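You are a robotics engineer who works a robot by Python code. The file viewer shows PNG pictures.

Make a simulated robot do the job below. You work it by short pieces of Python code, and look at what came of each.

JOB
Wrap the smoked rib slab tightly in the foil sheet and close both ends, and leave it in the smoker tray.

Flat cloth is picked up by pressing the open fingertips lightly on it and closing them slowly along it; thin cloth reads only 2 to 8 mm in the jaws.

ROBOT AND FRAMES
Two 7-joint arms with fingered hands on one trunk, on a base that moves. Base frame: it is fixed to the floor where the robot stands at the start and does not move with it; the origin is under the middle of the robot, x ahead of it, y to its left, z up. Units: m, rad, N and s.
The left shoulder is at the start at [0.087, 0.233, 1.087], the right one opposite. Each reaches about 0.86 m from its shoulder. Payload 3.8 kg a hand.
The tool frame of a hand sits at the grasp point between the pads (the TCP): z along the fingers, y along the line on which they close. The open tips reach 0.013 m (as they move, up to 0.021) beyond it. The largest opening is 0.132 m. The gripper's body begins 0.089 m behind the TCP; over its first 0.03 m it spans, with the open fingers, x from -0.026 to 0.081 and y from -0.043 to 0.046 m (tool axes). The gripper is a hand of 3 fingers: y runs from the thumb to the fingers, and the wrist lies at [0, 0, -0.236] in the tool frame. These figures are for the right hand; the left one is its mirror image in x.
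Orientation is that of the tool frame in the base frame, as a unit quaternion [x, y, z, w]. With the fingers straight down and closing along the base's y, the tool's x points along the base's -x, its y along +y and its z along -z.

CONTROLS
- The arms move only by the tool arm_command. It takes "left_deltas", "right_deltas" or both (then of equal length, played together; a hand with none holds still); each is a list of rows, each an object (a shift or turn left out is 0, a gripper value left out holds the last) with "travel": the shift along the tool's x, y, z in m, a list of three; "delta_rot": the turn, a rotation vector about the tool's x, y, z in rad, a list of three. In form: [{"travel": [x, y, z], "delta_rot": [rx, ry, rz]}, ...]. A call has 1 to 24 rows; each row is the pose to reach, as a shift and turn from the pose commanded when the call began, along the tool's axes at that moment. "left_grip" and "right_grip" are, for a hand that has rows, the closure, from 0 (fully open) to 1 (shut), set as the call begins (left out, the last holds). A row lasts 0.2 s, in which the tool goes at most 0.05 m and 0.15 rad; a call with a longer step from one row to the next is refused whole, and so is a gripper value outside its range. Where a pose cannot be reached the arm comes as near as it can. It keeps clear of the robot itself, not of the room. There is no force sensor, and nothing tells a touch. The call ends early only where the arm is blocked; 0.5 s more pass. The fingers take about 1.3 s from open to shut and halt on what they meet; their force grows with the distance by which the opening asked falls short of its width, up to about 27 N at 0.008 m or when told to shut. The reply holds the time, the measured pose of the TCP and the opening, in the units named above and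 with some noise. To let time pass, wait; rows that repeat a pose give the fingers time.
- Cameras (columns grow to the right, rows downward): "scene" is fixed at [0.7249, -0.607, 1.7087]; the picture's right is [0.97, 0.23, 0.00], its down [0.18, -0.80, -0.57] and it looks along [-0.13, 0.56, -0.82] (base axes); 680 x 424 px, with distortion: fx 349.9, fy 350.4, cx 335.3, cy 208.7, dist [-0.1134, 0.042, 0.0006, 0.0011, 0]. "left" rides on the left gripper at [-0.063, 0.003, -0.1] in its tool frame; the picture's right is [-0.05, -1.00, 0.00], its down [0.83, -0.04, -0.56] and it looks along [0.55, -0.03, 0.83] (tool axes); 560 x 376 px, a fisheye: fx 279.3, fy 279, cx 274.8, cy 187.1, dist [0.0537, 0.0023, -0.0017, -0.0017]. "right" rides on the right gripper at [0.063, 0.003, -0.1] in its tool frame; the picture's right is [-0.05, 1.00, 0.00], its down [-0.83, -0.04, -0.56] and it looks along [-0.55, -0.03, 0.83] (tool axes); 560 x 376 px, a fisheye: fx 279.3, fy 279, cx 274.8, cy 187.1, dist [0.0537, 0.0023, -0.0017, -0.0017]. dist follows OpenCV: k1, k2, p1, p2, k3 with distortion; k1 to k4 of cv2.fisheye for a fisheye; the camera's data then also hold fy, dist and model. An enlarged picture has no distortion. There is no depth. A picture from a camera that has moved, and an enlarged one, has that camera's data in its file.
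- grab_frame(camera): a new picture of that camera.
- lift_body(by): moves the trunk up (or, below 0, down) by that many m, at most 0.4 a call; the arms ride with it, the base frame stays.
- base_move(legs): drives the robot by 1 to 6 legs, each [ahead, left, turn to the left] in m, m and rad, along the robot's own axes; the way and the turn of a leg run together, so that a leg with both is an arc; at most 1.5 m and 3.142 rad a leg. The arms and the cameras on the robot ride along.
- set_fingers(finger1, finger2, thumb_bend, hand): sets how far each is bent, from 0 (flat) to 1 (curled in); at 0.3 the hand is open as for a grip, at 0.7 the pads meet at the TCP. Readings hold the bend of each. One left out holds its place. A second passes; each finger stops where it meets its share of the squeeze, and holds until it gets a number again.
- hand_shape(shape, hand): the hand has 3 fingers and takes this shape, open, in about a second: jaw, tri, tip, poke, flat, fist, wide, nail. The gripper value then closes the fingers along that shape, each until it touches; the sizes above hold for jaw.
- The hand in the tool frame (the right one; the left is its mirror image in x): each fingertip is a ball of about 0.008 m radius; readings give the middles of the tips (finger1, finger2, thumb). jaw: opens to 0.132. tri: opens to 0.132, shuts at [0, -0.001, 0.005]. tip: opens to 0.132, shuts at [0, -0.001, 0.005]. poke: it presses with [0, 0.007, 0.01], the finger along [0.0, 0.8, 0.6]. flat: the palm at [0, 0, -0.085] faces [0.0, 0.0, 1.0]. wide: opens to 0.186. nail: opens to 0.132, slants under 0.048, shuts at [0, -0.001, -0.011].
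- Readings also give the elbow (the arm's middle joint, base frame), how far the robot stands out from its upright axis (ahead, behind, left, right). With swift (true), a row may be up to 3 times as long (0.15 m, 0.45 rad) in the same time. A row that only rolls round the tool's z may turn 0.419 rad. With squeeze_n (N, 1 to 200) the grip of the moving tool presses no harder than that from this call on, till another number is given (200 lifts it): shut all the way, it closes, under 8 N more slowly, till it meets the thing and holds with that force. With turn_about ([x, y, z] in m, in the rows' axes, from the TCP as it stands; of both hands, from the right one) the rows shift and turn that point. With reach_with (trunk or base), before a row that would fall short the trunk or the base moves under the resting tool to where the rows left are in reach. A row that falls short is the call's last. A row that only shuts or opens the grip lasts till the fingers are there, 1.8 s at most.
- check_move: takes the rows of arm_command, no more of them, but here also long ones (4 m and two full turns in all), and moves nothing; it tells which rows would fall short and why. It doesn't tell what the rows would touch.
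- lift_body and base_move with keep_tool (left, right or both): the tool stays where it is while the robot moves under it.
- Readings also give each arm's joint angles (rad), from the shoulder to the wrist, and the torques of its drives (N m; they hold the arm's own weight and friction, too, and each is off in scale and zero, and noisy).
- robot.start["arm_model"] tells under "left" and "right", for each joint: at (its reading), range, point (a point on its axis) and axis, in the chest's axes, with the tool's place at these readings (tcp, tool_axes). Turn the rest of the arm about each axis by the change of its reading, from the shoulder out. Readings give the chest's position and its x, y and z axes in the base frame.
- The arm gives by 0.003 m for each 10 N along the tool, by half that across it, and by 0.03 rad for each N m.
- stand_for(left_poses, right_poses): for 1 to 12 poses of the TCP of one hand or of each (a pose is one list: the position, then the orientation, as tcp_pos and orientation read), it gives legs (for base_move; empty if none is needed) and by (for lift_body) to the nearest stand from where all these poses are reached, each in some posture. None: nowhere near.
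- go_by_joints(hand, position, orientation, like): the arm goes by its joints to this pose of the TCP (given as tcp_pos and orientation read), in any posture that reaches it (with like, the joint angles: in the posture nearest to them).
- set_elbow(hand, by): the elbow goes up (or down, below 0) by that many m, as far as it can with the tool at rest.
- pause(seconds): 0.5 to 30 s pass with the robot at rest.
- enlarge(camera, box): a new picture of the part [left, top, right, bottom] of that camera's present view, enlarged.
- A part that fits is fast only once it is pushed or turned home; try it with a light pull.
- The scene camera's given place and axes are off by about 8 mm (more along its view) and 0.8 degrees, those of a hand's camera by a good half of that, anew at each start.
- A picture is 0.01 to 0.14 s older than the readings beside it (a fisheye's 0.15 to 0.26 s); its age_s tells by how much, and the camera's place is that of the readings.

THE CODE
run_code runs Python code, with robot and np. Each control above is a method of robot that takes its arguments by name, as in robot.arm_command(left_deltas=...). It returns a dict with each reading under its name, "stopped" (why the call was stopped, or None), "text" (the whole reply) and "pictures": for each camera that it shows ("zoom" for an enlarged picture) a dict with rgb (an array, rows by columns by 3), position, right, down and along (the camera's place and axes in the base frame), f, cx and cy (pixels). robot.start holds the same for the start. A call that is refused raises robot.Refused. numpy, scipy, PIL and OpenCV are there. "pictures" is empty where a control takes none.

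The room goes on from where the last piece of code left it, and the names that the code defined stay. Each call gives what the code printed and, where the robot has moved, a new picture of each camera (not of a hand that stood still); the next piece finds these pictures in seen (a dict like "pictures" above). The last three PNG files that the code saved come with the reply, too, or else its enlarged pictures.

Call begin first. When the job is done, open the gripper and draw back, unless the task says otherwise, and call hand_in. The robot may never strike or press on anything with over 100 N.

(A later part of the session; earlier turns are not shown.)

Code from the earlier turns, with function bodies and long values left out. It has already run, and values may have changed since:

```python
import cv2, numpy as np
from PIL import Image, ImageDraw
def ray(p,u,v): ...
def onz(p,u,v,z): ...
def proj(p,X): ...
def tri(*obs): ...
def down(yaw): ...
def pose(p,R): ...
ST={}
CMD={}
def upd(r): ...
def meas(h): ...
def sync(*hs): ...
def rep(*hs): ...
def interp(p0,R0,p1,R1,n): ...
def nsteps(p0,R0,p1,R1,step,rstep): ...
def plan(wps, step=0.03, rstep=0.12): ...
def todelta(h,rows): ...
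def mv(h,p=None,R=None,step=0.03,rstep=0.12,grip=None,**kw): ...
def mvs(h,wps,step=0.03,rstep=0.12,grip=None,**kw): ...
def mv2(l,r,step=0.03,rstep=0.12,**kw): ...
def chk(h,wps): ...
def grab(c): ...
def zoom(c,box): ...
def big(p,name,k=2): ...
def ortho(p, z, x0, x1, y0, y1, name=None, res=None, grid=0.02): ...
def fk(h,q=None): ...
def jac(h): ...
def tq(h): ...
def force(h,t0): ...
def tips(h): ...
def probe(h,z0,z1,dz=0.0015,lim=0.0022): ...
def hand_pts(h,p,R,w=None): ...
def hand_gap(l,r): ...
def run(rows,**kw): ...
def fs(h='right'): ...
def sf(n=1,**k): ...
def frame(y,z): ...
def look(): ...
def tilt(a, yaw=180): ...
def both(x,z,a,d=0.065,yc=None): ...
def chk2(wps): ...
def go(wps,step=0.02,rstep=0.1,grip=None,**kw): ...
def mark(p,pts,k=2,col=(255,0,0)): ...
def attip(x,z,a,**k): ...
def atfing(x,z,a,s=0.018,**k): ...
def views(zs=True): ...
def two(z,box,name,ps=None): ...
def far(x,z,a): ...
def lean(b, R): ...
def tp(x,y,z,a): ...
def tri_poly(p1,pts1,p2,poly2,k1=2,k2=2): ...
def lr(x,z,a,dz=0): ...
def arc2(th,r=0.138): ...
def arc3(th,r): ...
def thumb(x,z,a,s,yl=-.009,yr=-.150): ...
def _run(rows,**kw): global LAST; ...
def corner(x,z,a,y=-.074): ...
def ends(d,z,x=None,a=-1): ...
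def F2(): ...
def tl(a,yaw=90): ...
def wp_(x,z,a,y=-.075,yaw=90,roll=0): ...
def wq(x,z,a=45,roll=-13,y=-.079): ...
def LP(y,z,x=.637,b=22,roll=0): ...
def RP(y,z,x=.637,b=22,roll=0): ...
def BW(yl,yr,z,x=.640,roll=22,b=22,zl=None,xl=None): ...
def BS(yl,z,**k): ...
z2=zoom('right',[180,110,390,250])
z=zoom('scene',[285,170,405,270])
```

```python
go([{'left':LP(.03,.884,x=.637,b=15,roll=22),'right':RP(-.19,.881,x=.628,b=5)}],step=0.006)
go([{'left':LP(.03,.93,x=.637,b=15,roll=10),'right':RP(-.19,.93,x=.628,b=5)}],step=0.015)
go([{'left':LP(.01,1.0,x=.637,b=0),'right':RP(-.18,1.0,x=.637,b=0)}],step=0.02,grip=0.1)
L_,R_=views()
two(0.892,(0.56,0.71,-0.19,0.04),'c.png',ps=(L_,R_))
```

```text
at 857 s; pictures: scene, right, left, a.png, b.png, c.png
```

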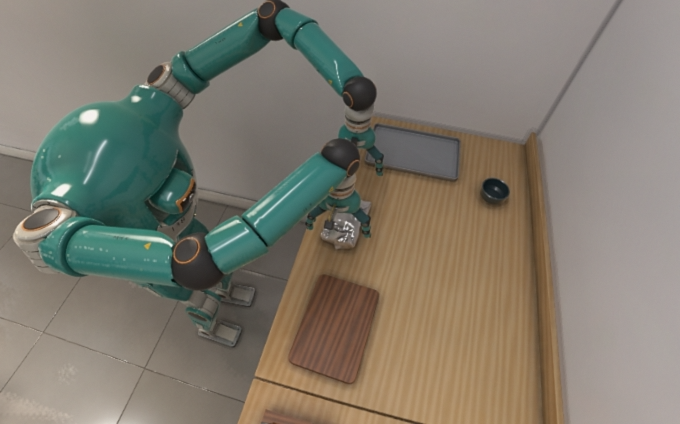

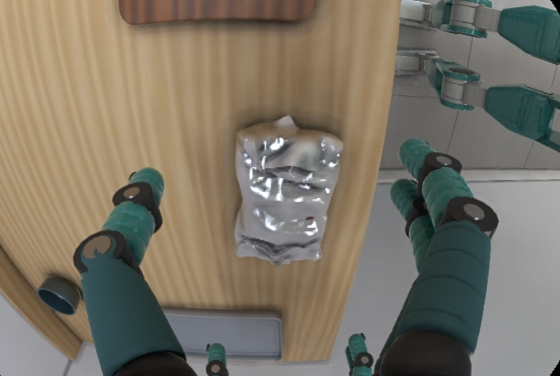

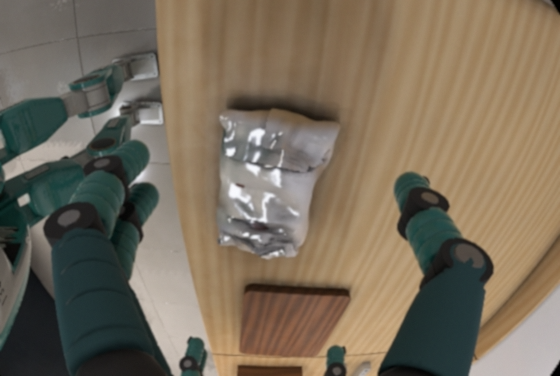

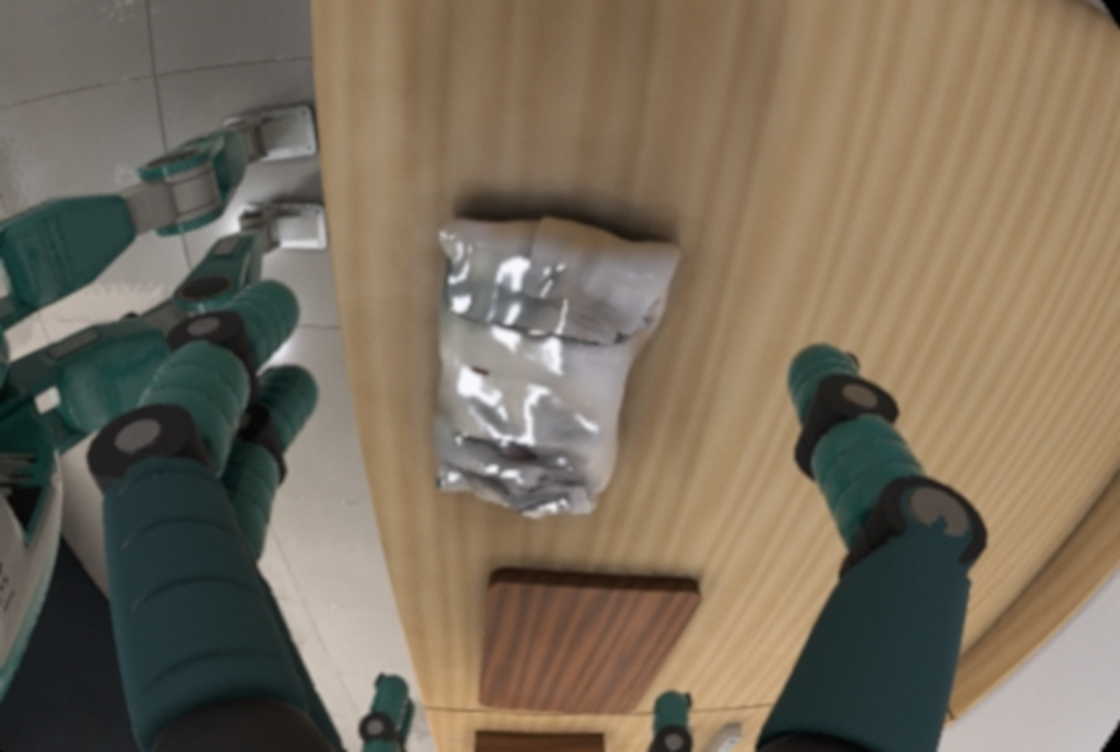

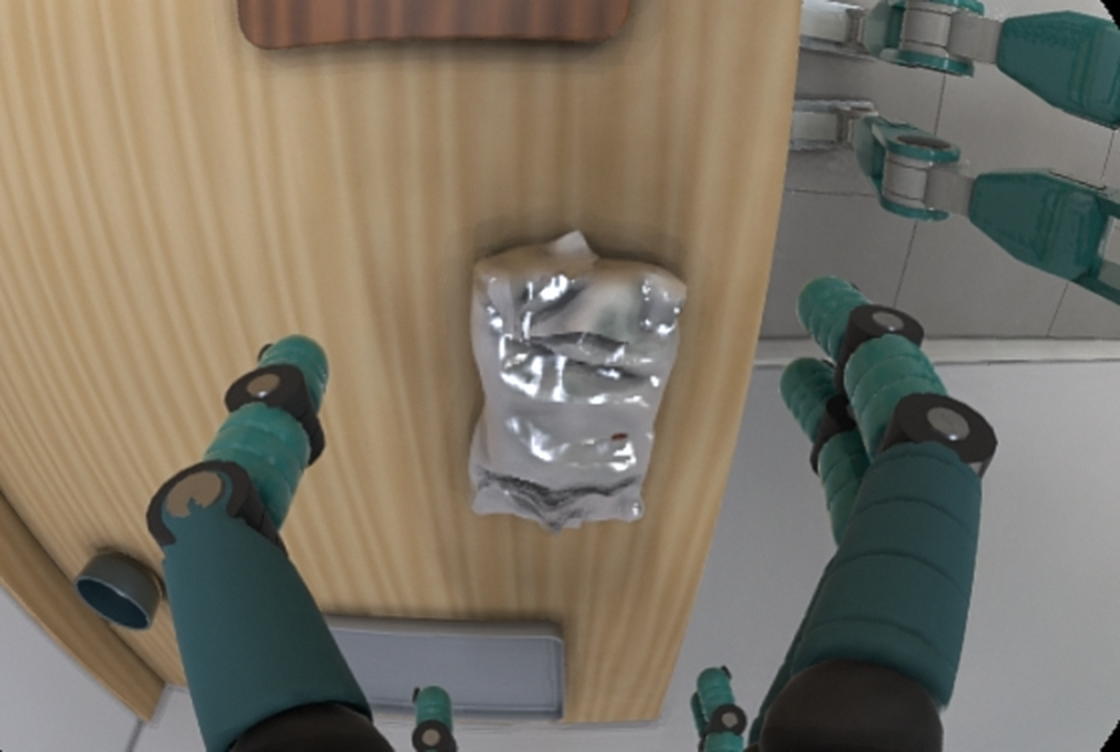

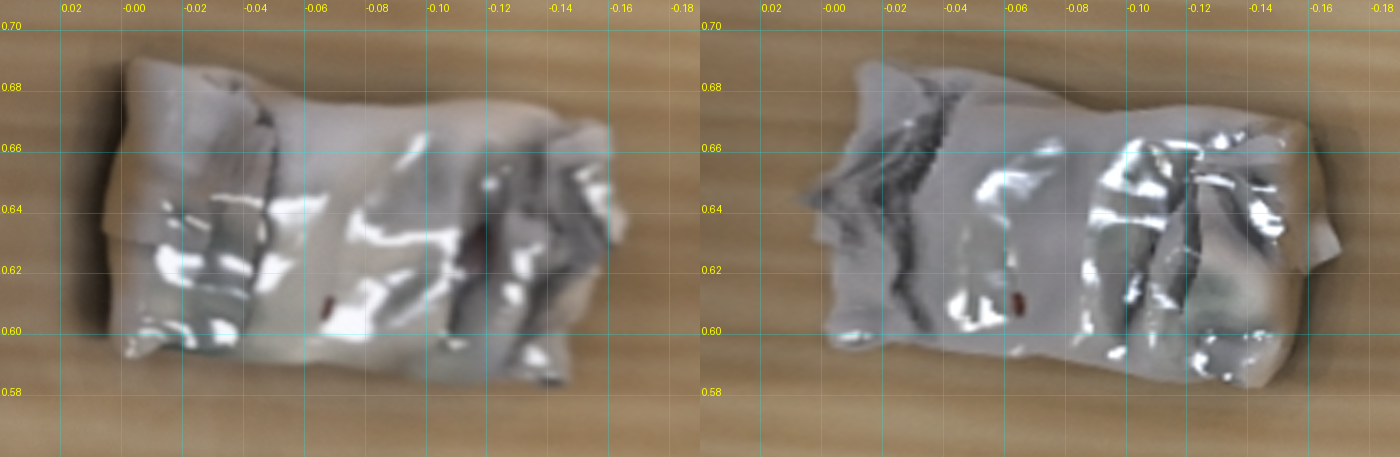

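```python
def PP(zl,zr,yl=-.022,yr=-.139,xl=.655,xr=.653):
    return {'left':LP(yl,zl,x=xl,b=0),'right':RP(yr,zr,x=xr,b=0)}
go([PP(.94,.94,yl=-.01,yr=-.15)],step=0.015,grip=0.92)
upd(robot.pause(seconds=0.8))
go([PP(.918,.918,yl=-.014,yr=-.147),PP(.908,.906)],step=0.004)
T0={h:tq(h) for h in('left','right')}
zl,zr=.908,.906
for i in range(6):
    F=F2()
    if F[0][2]<4: zl-=.002
    if F[1][2]<4: zr-=.002
    if F[0][2]>=4 and F[1][2]>=4: break
    go([PP(zl,zr)],step=0.003)
    print(round(zl,3),round(zr,3),F2(),tips('left')[:,2].round(4),tips('right')[:,2].round(4))
go([PP(.925,.925)],step=0.008)
go([{'left':LP(.01,1.0,x=.637,b=0),'right':RP(-.18,1.0,x=.637,b=0)}],step=0.02,grip=0.1)
L_,R_=views()
two(0.892,(0.56,0.71,-0.19,0.04),'c.png',ps=(L_,R_))
print({k:v for k,v in ST.items() if 'chest' in k})
```

```text
0.906 0.904 [array([-0.5, -0. ,  1. ]), array([ 0.1,  1.2, -1.3])] [0.9044 0.9042 0.9051] [0.9039 0.9047 0.9055]
0.904 0.902 [array([ 0.3, -0.7,  0.7]), array([-0.1, -0. , -0.6])] [0.9044 0.9042 0.9051] [0.9021 0.9029 0.9037]
0.902 0.9 [array([-0.7,  0.1,  2.4]), array([-0.3,  0.4,  0.5])] [0.9006 0.9005 0.9014] [0.8994 0.9002 0.901 ]
0.9 0.898 [array([-0.8,  0.5,  5. ]), array([-0.1,  0.1,  1.4])] [0.9008 0.9024 0.9016] [0.8976 0.8984 0.8992]
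0.9 0.896 [array([-0.8,  0. ,  5.1]), array([-0.4,  0.4,  3.1])] [0.9013 0.9012 0.9021] [0.8974 0.8982 0.899 ]
 err right [ 0.0014 -0.0016  0.0041] 0.004
0.9 0.894 [array([-0.1,  0.7,  5.9]), array([-1.2, -0.7,  7.2])] [0.901  0.9009 0.9018] [0.8978 0.8986 0.8994]
{'chest position': [0.0887, -0.1919, 1.141], 'chest axes': [[0.9516, 0.005, -0.3072], [-0.0052, 1.0, 0.0], [0.3072, 0.0016, 0.9516]]}
at 869 s; pictures: scene, left, a.png, b.png, c.png
```

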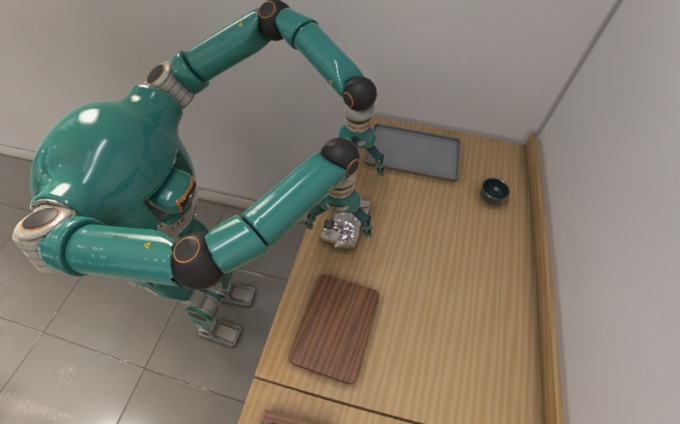

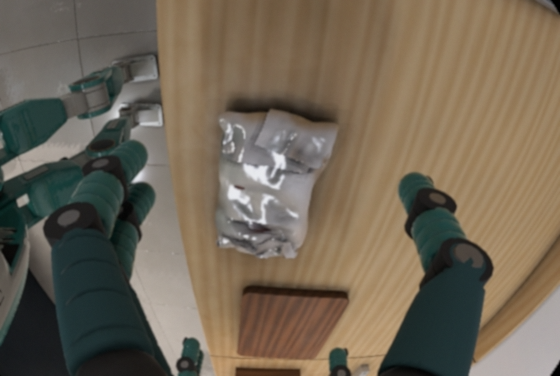

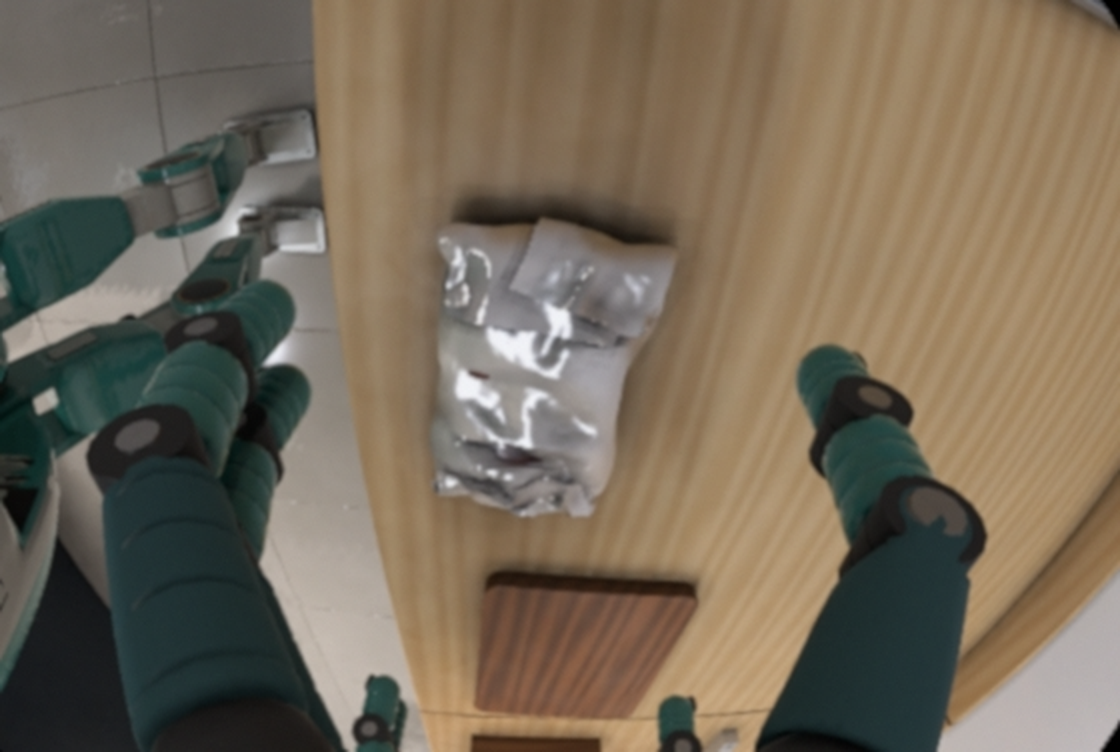

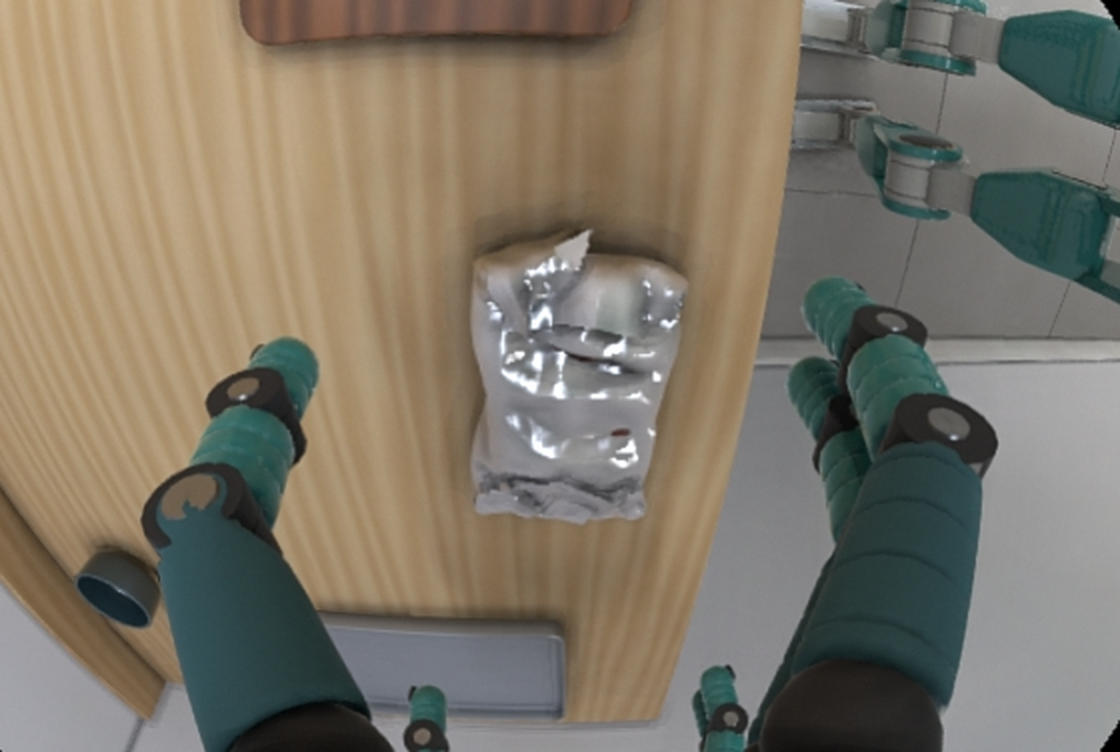

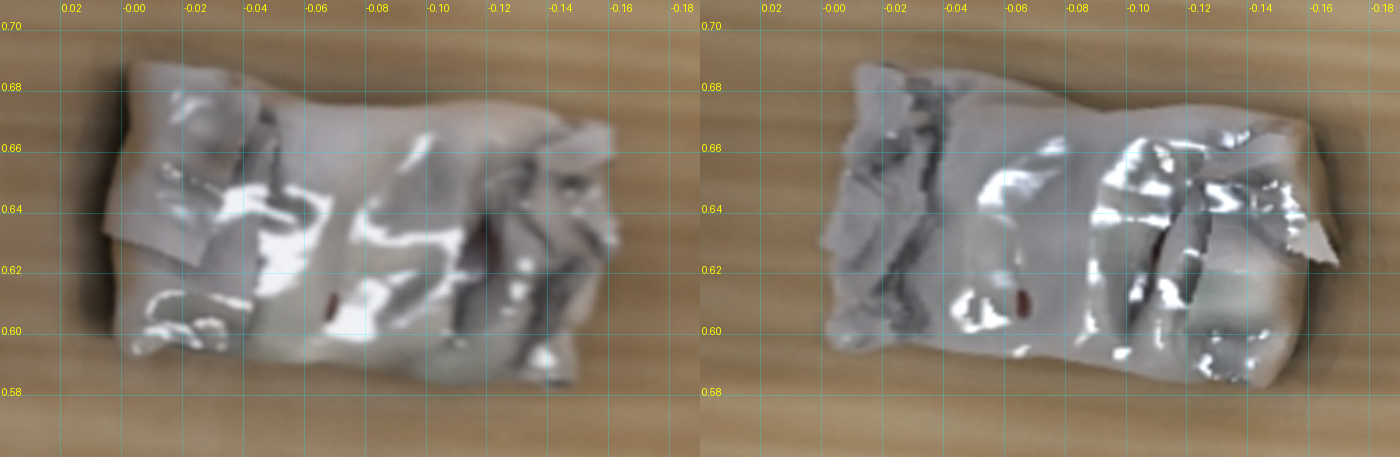

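```python
mvs('right',[([.55,-.25,1.05],tilt(10,150)),([.47,-.33,1.09],tilt(20,130))],step=0.03)
mv('left',*LP(0.0,1.02,x=.60,b=0),step=0.02)
rep('left','right')
upd(robot.base_move(legs=[[0.15,-0.05,0]]));sync('left','right');rep('left','right')
chk('left',[([.633,-.077,.96],down(175)),([.633,-.077,.878],down(175)),([.633,-.077,.93],down(175)),([.68,.05,.93],down(130)),([.785,.247,.93],down(90)),([.785,.247,.88],down(90))])
```

```text
left p [0.6011 0.0017 1.0234] y [-1.    -0.001 -0.   ] z [-0.     0.003 -1.   ] w 0.1185 elb [0.377  0.1911 1.3112] q [ 2.344  1.08  -1.941  1.571 -1.044  1.34   0.787]
right p [ 0.4688 -0.3313  1.0901] y [-0.6    0.77  -0.217] z [ 0.34  -0.001 -0.941] w 0.1174 elb [ 0.3674 -0.6255  1.2591] q [ 2.018  1.225 -1.042  2.283  1.74  -1.693 -0.719]
t 872.4 stop None base [0.0705, -0.1911, 0.009] out [0.61, 0.28, 0.461, 0.501] trunk [-0.437, 0.045]
left p [ 0.7496 -0.0467  1.0241] y [-1.    -0.     0.001] z [-0.001  0.004 -1.   ] w 0.1185 elb [0.5258 0.1426 1.3132] q [ 2.344  1.08  -1.939  1.569 -1.042  1.344  0.785]
right p [ 0.6193 -0.3805  1.0911] y [-0.6    0.77  -0.217] z [ 0.34  -0.001 -0.941] w 0.1174 elb [ 0.5158 -0.6749  1.2635] q [ 2.018  1.225 -1.042  2.283  1.74  -1.693 -0.719]
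t 874.4 stop None base [0.2231, -0.2403, 0.005] out [0.61, 0.28, 0.461, 0.501] trunk [-0.436, 0.045]
every row is in reach
left fingertips at the last pose, as now bent (base frame): [[0.799, 0.313, 0.874], [0.775, 0.313, 0.873], [0.787, 0.178, 0.875]]
at 874 s; pictures: scene, right, left
```

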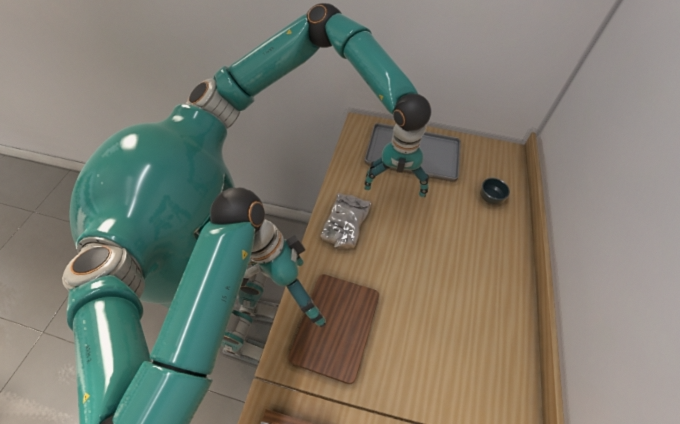

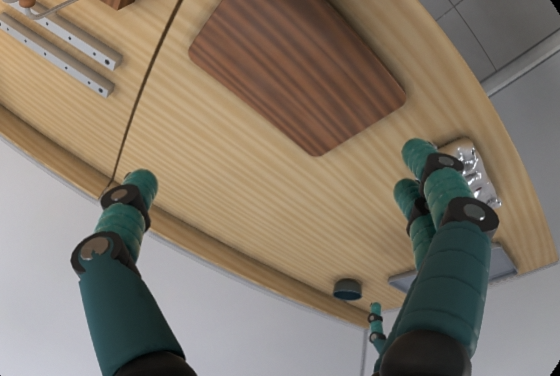

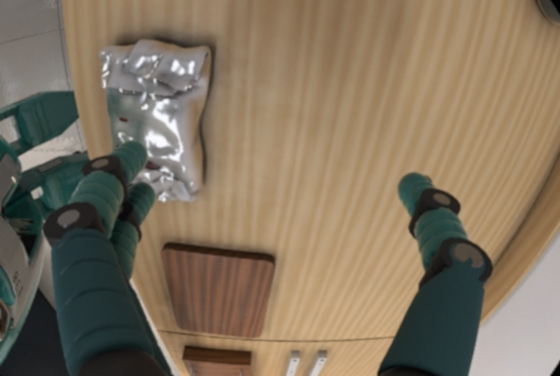

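```python
for p_,yw in (([.70,.03,.99],140),([.74,.14,.99],110),([.77,.20,.99],95),([.785,.247,.99],90)):
    mv('left',p_,down(yw),step=0.03);e=ST['left_elbow'];print(np.round(e,3),ST['stands_out'] if 'stands_out' in ST else '')
    if e[1]>0.29: break
rep('left')
L_=grab('left');big(L_,'a.png')
ortho(L_,0.878,0.62,0.98,0.12,0.38,'c.png')
```

```text
[0.476 0.22  1.285] 
[0.461 0.241 1.269] 
[0.475 0.235 1.253] 
[0.491 0.23  1.242] 
left p [0.787  0.2451 0.9892] y [ 0.002  1.    -0.002] z [-0.002 -0.002 -1.   ] w 0.1185 elb [0.4906 0.2297 1.242 ] q [ 1.988  1.351 -1.813  1.037 -1.159  1.475 -1.545]
t 879.4 stop None base [0.2233, -0.2403, 0.005] out [0.653, 0.28, 0.564, 0.501] trunk [-0.436, 0.045]
at 879 s; pictures: scene, left, a.png, c.png
```

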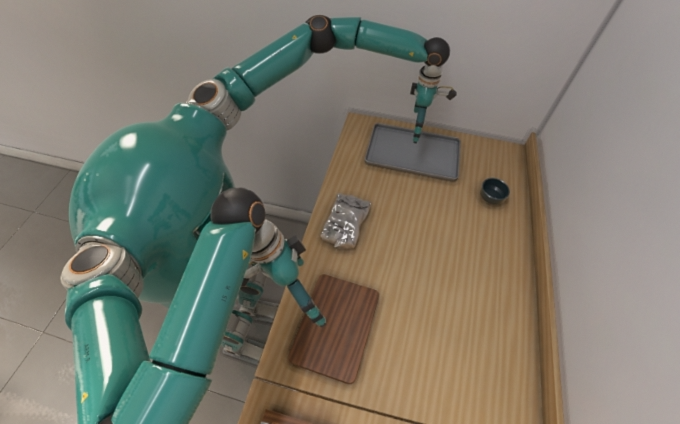

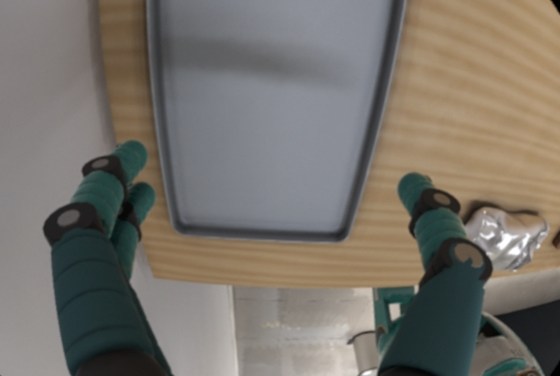

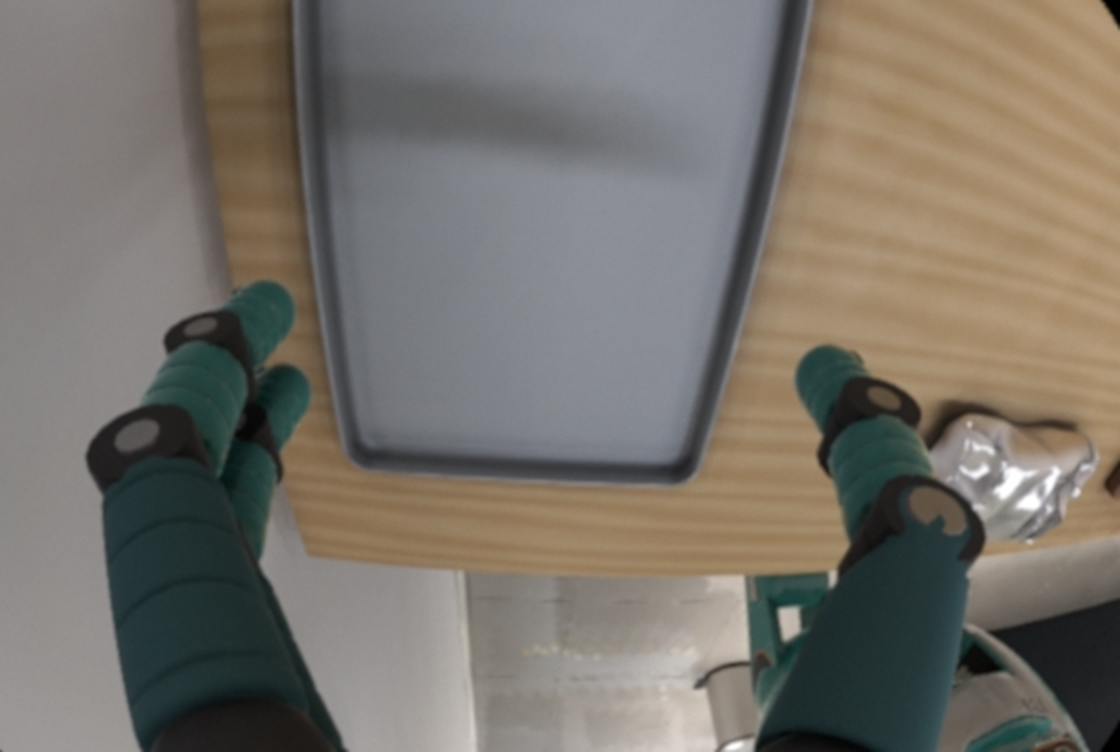

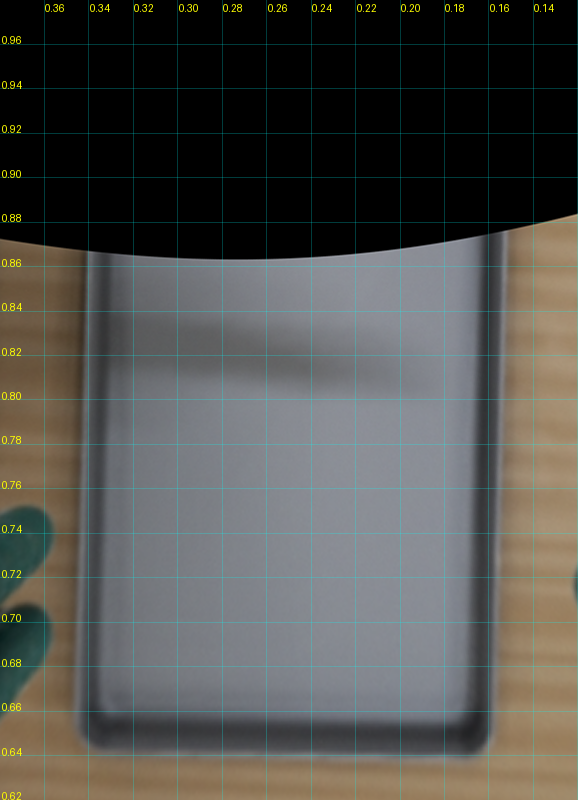

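```python
mv('left',[.79,.25,.93],down(89),step=0.02,grip=0.38)
probe('left',0.887,0.872,dz=0.002)
mv('left',[.79,.25,.96],down(89),step=0.02)
rep('left')
```

```text
err left [ 0.0038 -0.0011 -0.0021] 0.007
 err left [ 0.0034 -0.0014 -0.0019] 0.006
0.885 meas 0.8839 tipz [0.8785 0.8775 0.8801] F [ 0.4 -0.1  0.4] w 0.0823
0.883 meas 0.882 tipz [0.8766 0.8756 0.8782] F [-0.4 -0.2  1.6] w 0.0823
0.881 meas 0.8803 tipz [0.8749 0.8739 0.8765] F [-0.6 -0.5  0.6] w 0.0823
0.879 meas 0.8798 tipz [0.8744 0.8734 0.876 ] F [-0.2 -0.9  1. ] w 0.0823
left p [0.7906 0.2487 0.9579] y [ 0.016  1.    -0.006] z [-0.    -0.006 -1.   ] w 0.0823 elb [0.4949 0.2293 1.2284] q [ 1.913  1.328 -1.805  1.016 -1.152  1.412 -1.573]
t 885.9 stop None base [0.2233, -0.2403, 0.005] out [0.657, 0.28, 0.56, 0.501] trunk [-0.436, 0.045]
at 886 s; pictures: scene, left
```

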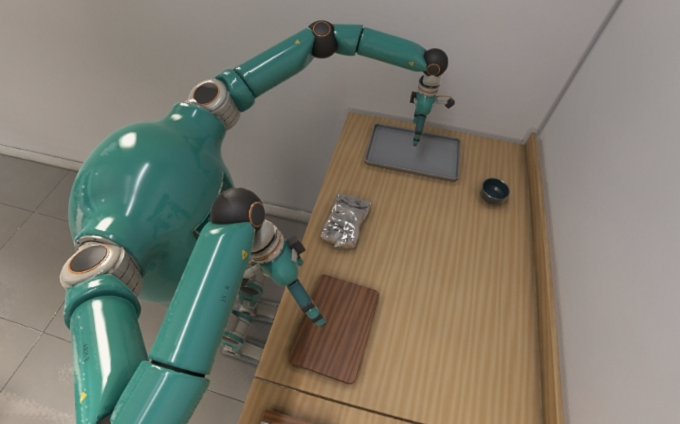

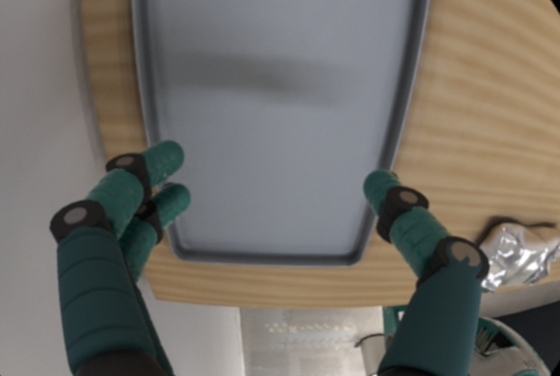

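```python
mvs('left',[([.74,.14,.98],down(110)),([.68,.02,.98],down(145)),([.633,-.077,.98],down(175))],step=0.03,grip=0.1)
L_=grab('left');ortho(L_,0.885,0.56,0.71,-0.19,0.04,'c.png')
mv('left',[.633,-.077,.92],down(175),step=0.015)
mv('left',[.633,-.077,.879],down(175),step=0.008)
rep('left');print(tips('left'))
L_=grab('left');big(L_,'a.png')
```

```text
left p [ 0.6361 -0.0786  0.8791] y [-0.996  0.086 -0.   ] z [-0.    -0.003 -1.   ] w 0.1187 elb [0.5385 0.1575 1.2721] q [ 2.178  1.094 -2.018  2.094 -1.41   0.995  1.208]
t 892.4 stop None base [0.2233, -0.2403, 0.005] out [0.495, 0.28, 0.473, 0.501] trunk [-0.436, 0.045]
[[ 0.5703 -0.0614  0.8745]
 [ 0.5684 -0.0845  0.8732]
 [ 0.7049 -0.0843  0.8757]]
at 892 s; pictures: scene, left, c.png, a.png
```

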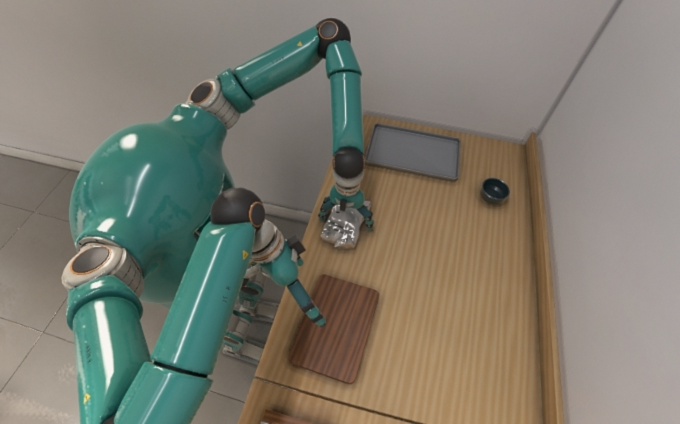

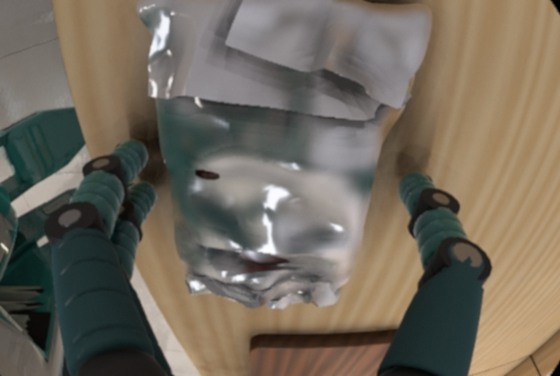

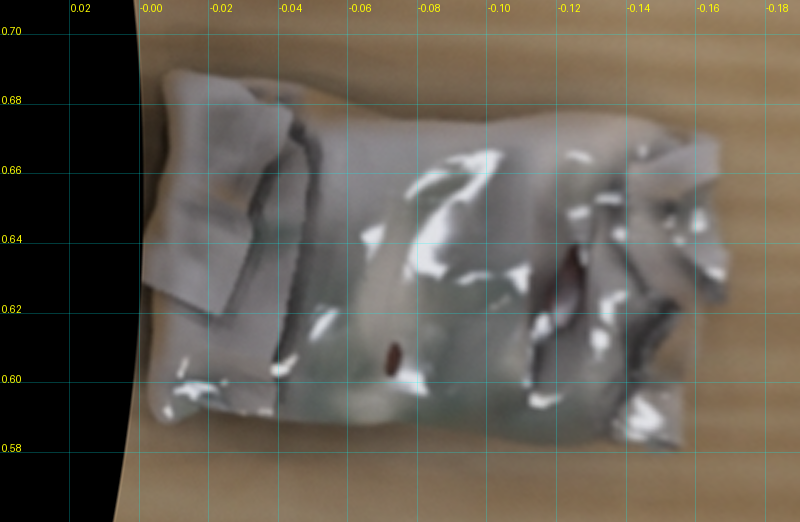

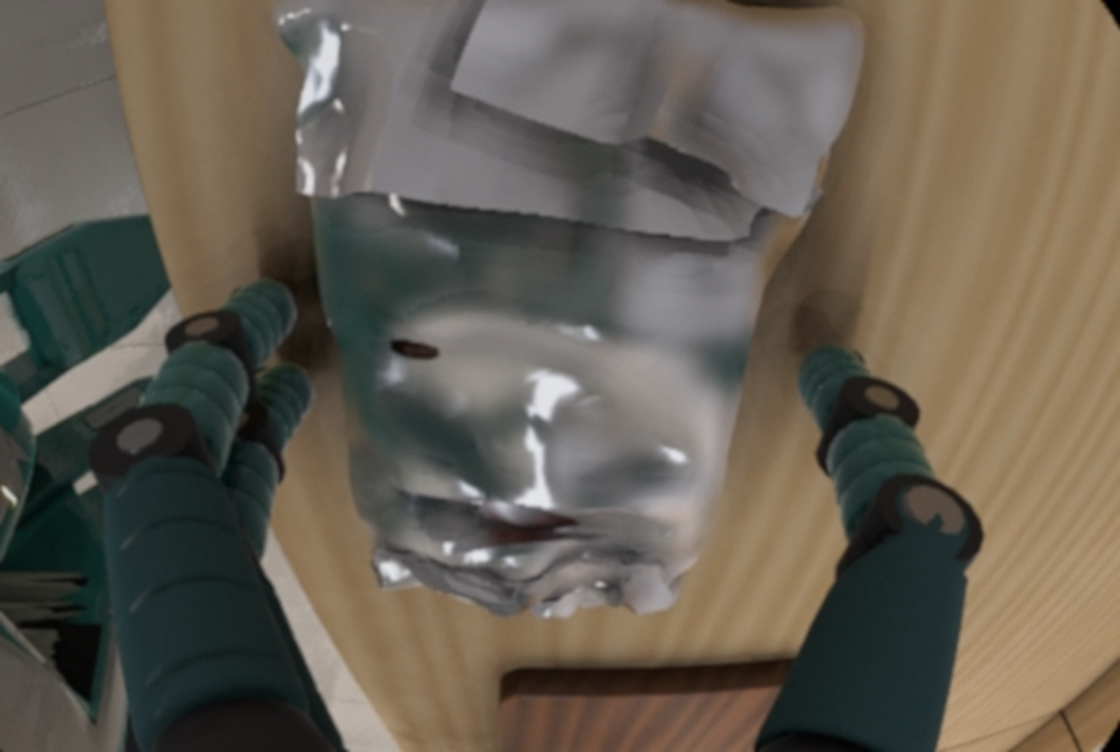

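```python
mv('left',[.6295,-.078,.879],down(175),step=0.004)
mv('left',[.6295,-.078,.879],down(175),grip=0.3,squeeze_n=17)
mv('left',[.6295,-.078,.879],down(175),grip=1.0,squeeze_n=17)
upd(robot.pause(seconds=0.6));rep('left')
A0=grab('left');big(A0,'a.png')
mv('left',[.6295,-.078,.895],down(175),step=0.005)
rep('left')
A1=grab('left');big(A1,'b.png')
```

```text
left p [ 0.6329 -0.0792  0.8799] y [-0.996  0.086 -0.   ] z [-0.    -0.003 -1.   ] w 0.079 elb [0.5349 0.1596 1.2725] q [ 2.18   1.096 -2.018  2.108 -1.419  0.993  1.222]
t 896.1 stop None base [0.2233, -0.2403, 0.005] out [0.487, 0.28, 0.473, 0.501] trunk [-0.436, 0.045]
left p [ 0.6297 -0.0783  0.8941] y [-0.996  0.086 -0.   ] z [-0.    -0.003 -1.   ] w 0.0791 elb [0.5339 0.1603 1.2808] q [ 2.234  1.119 -2.023  2.121 -1.37   1.012  1.197]
t 897.4 stop None base [0.2233, -0.2403, 0.005] out [0.486, 0.28, 0.476, 0.501] trunk [-0.436, 0.045]
at 898 s; pictures: scene, left, a.png, b.png
```

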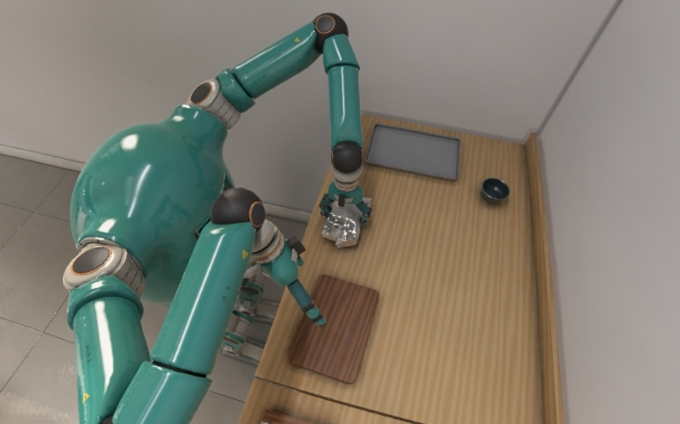

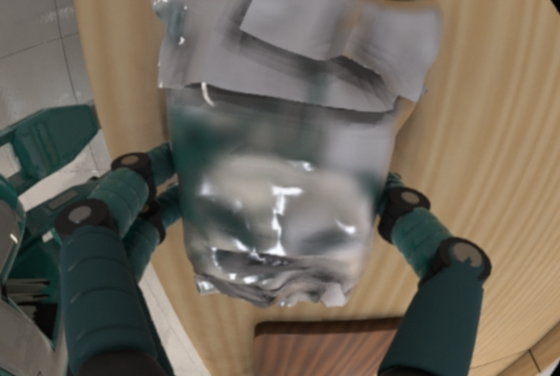

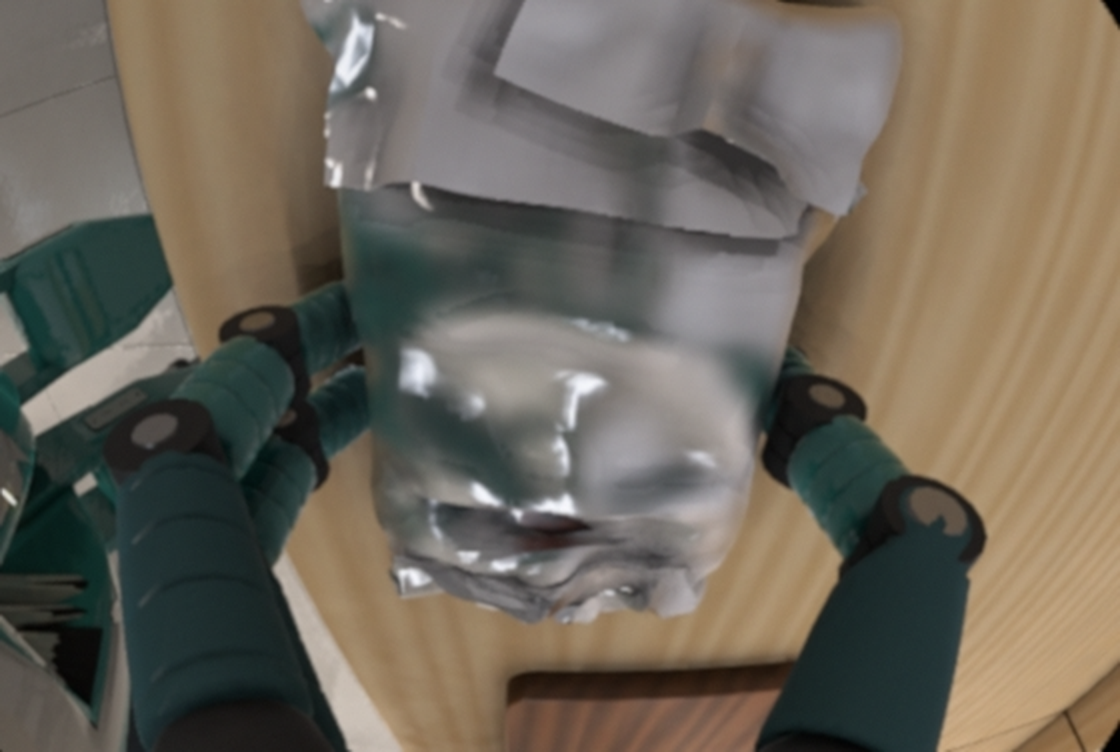

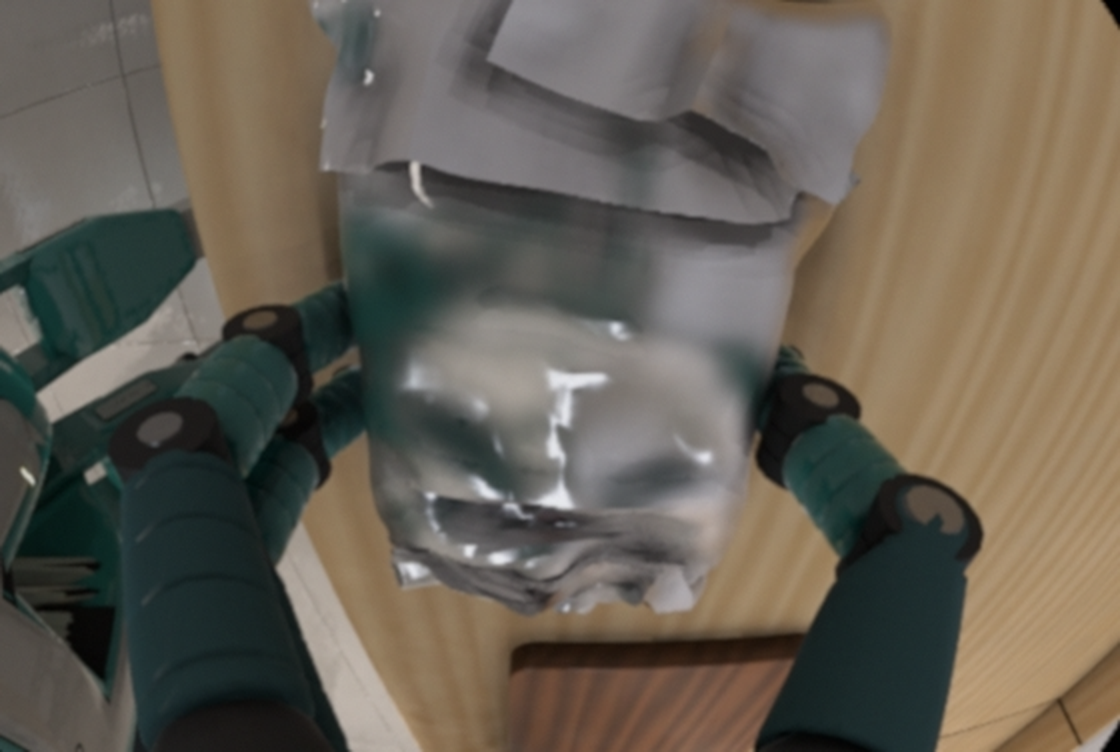

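```python
mv('left',[.632,-.074,.928],down(175),step=0.008)
mvs('left',[([.68,.02,.93],down(145)),([.74,.14,.93],down(110)),([.79,.25,.928],down(89))],step=0.018,rstep=0.09)
rep('left')
A2=grab('left');big(A2,'b.png')
z=zoom('scene',[350,100,480,195]); big(z,'s.png',1)
```

```text
left p [0.7899 0.2512 0.9249] y [ 0.014  1.    -0.006] z [ 0.002 -0.006 -1.   ] w 0.0783 elb [0.4976 0.2281 1.2165] q [ 1.909  1.332 -1.861  1.044 -1.124  1.342 -1.573]
t 906.7 stop None base [0.2233, -0.2403, 0.005] out [0.657, 0.28, 0.561, 0.501] trunk [-0.436, 0.045]
at 908 s; pictures: scene, left, b.png, s.png
```

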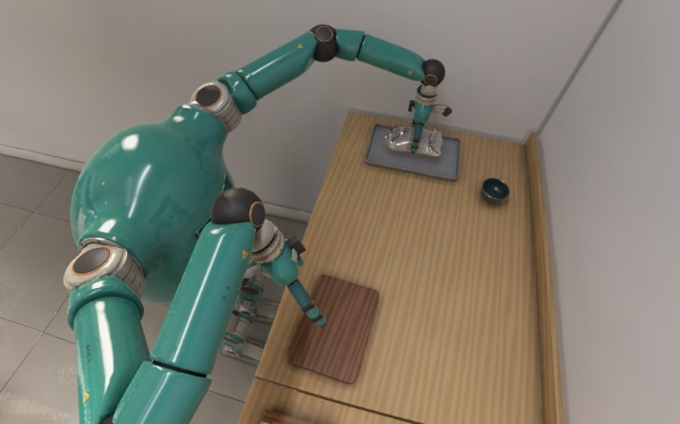

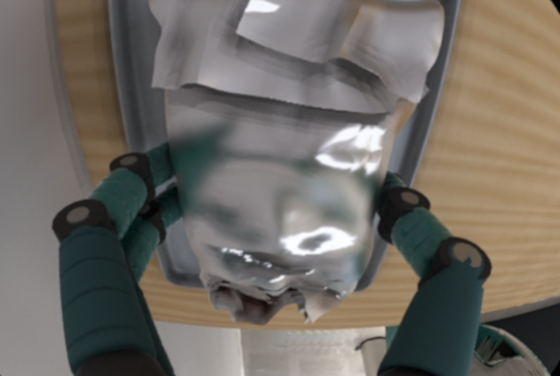

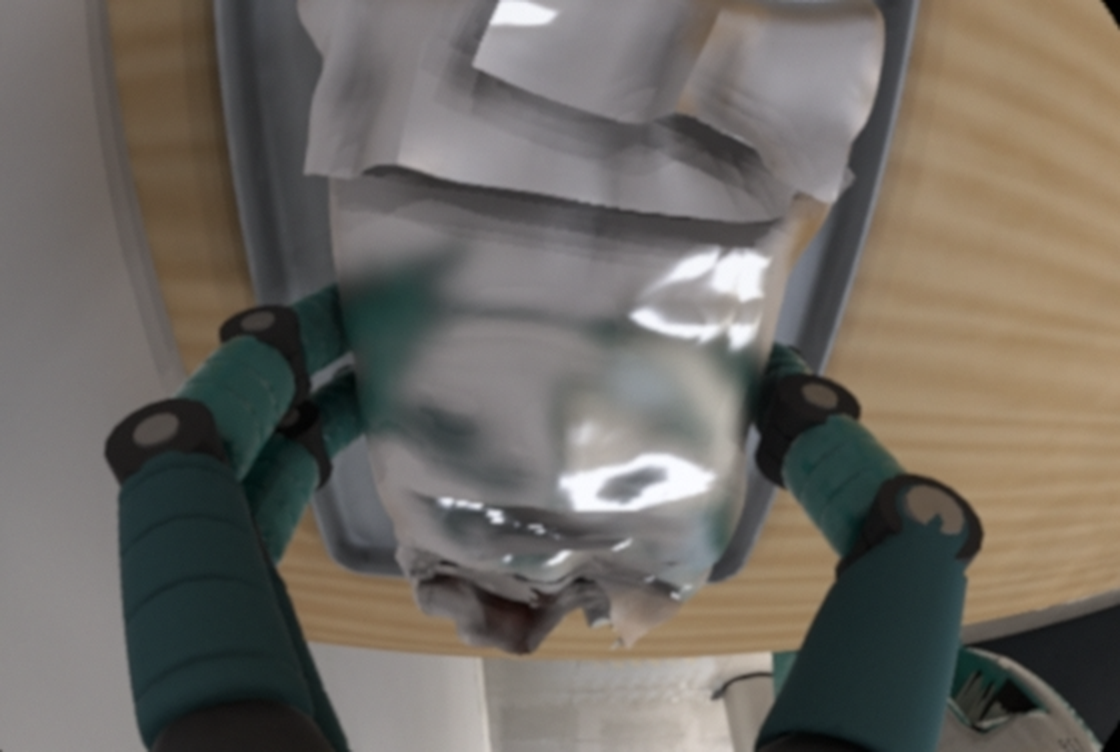

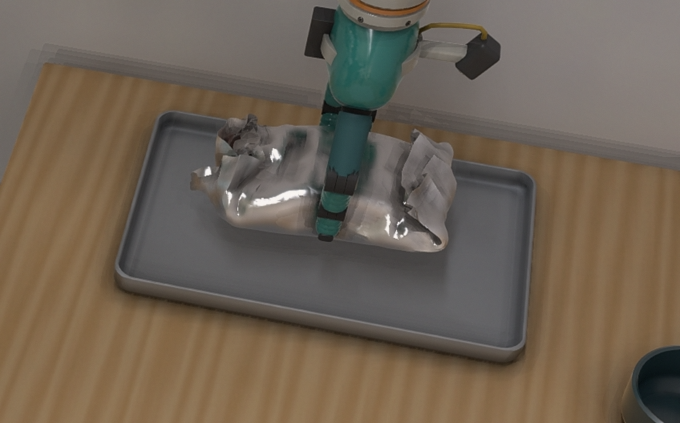

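```python
mv('left',[.79,.25,.895],down(89),step=0.008)
t0=tq('left')
for z in (.891,.888,.885,.883,.881):
    mv('left',[.79,.25,z],down(89),step=0.004);F=force('left',t0);print(z,meas('left')[0][2],F.round(1))
    if F[2]>3.5: break
A2=grab('left');big(A2,'b.png')
z=zoom('scene',[350,100,480,195]); big(z,'s.png',1)
```

```text
err left [ 0.0017 -0.0036 -0.0016] 0.007
0.891 0.8905 [-0.  -0.7  1.3]
0.888 0.8884 [-0.1  0.   3.9]
at 915 s; pictures: scene, left, b.png, s.png
```

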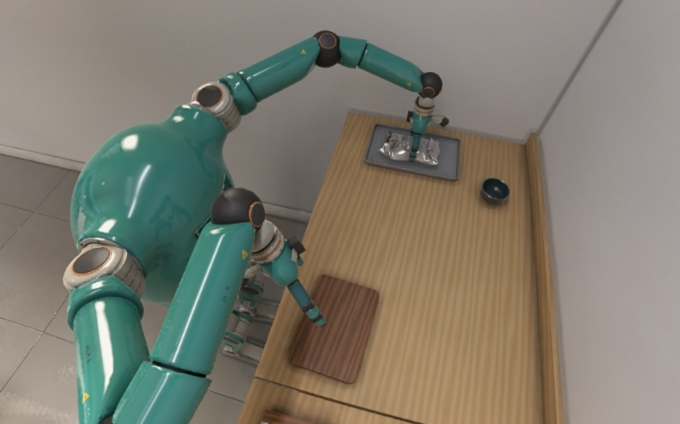

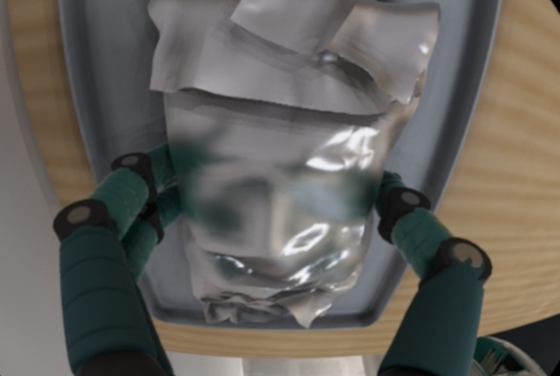

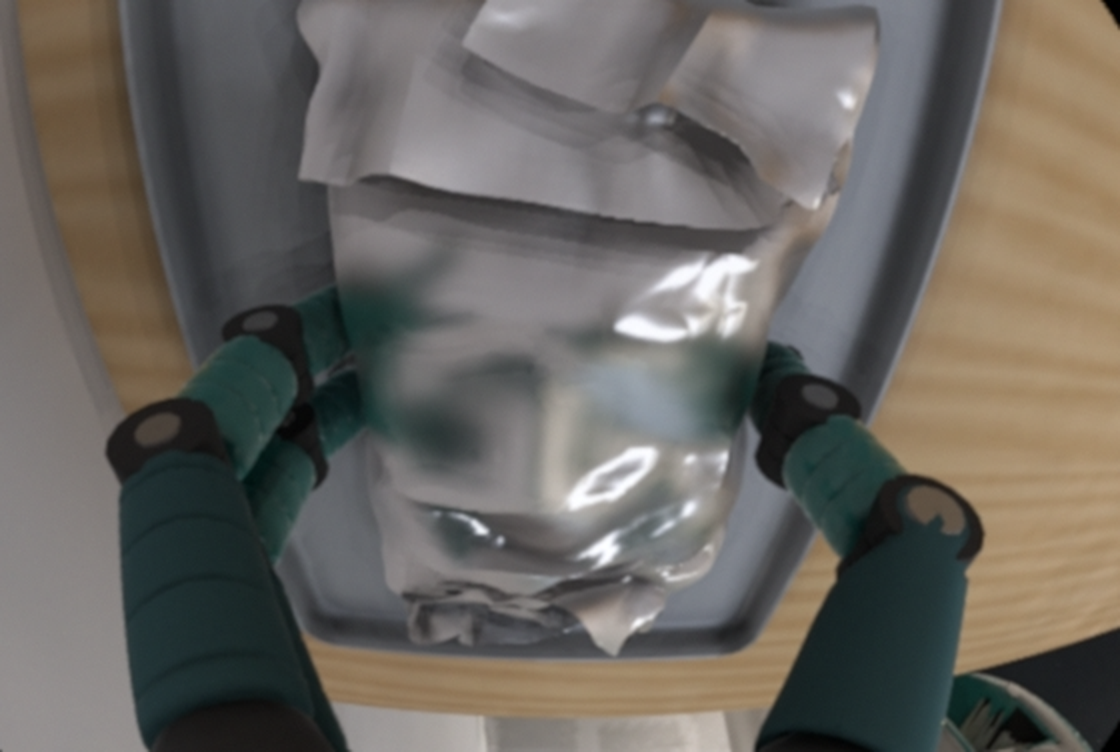

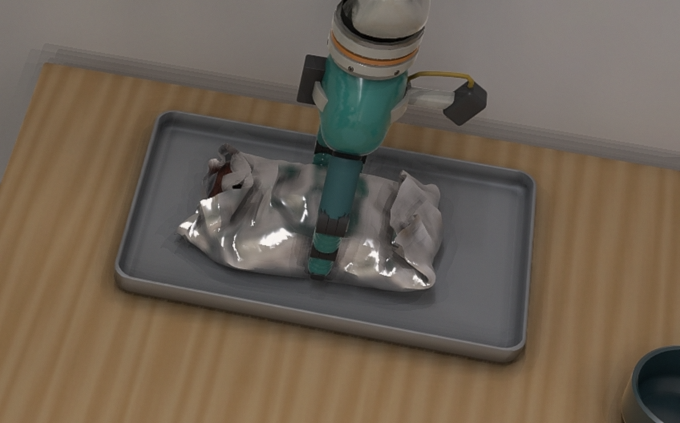

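```python
for z in (.886,.884):
    mv('left',[.79,.25,z],down(89),step=0.004);F=force('left',t0);print(z,meas('left')[0][2],F.round(1))
    if F[2]>5: break
mv('left',CMD['left'][0],down(89),grip=0.18)
upd(robot.pause(seconds=0.5))
mv('left',[.79,.25,.93],down(89),step=0.01)
mv('left',[.70,.25,.97],down(89),step=0.02,grip=0.0)
rep('left')
A2=grab('left');big(A2,'b.png')
z=zoom('scene',[370,115,450,180]); big(z,'s.png',1)
```

```text
0.886 0.8875 [-0.8 -0.5  5.7]
left p [0.7025 0.2512 0.9709] y [ 0.016  1.    -0.006] z [ 0.006 -0.006 -1.   ] w 0.1318 elb [0.4047 0.2789 1.255 ] q [ 2.077  1.656 -1.904  1.504 -1.23   1.382 -1.407]
t 921.3 stop None base [0.2234, -0.2403, 0.005] out [0.567, 0.28, 0.588, 0.501] trunk [-0.436, 0.045]
at 921 s; pictures: scene, left, b.png, s.png
```

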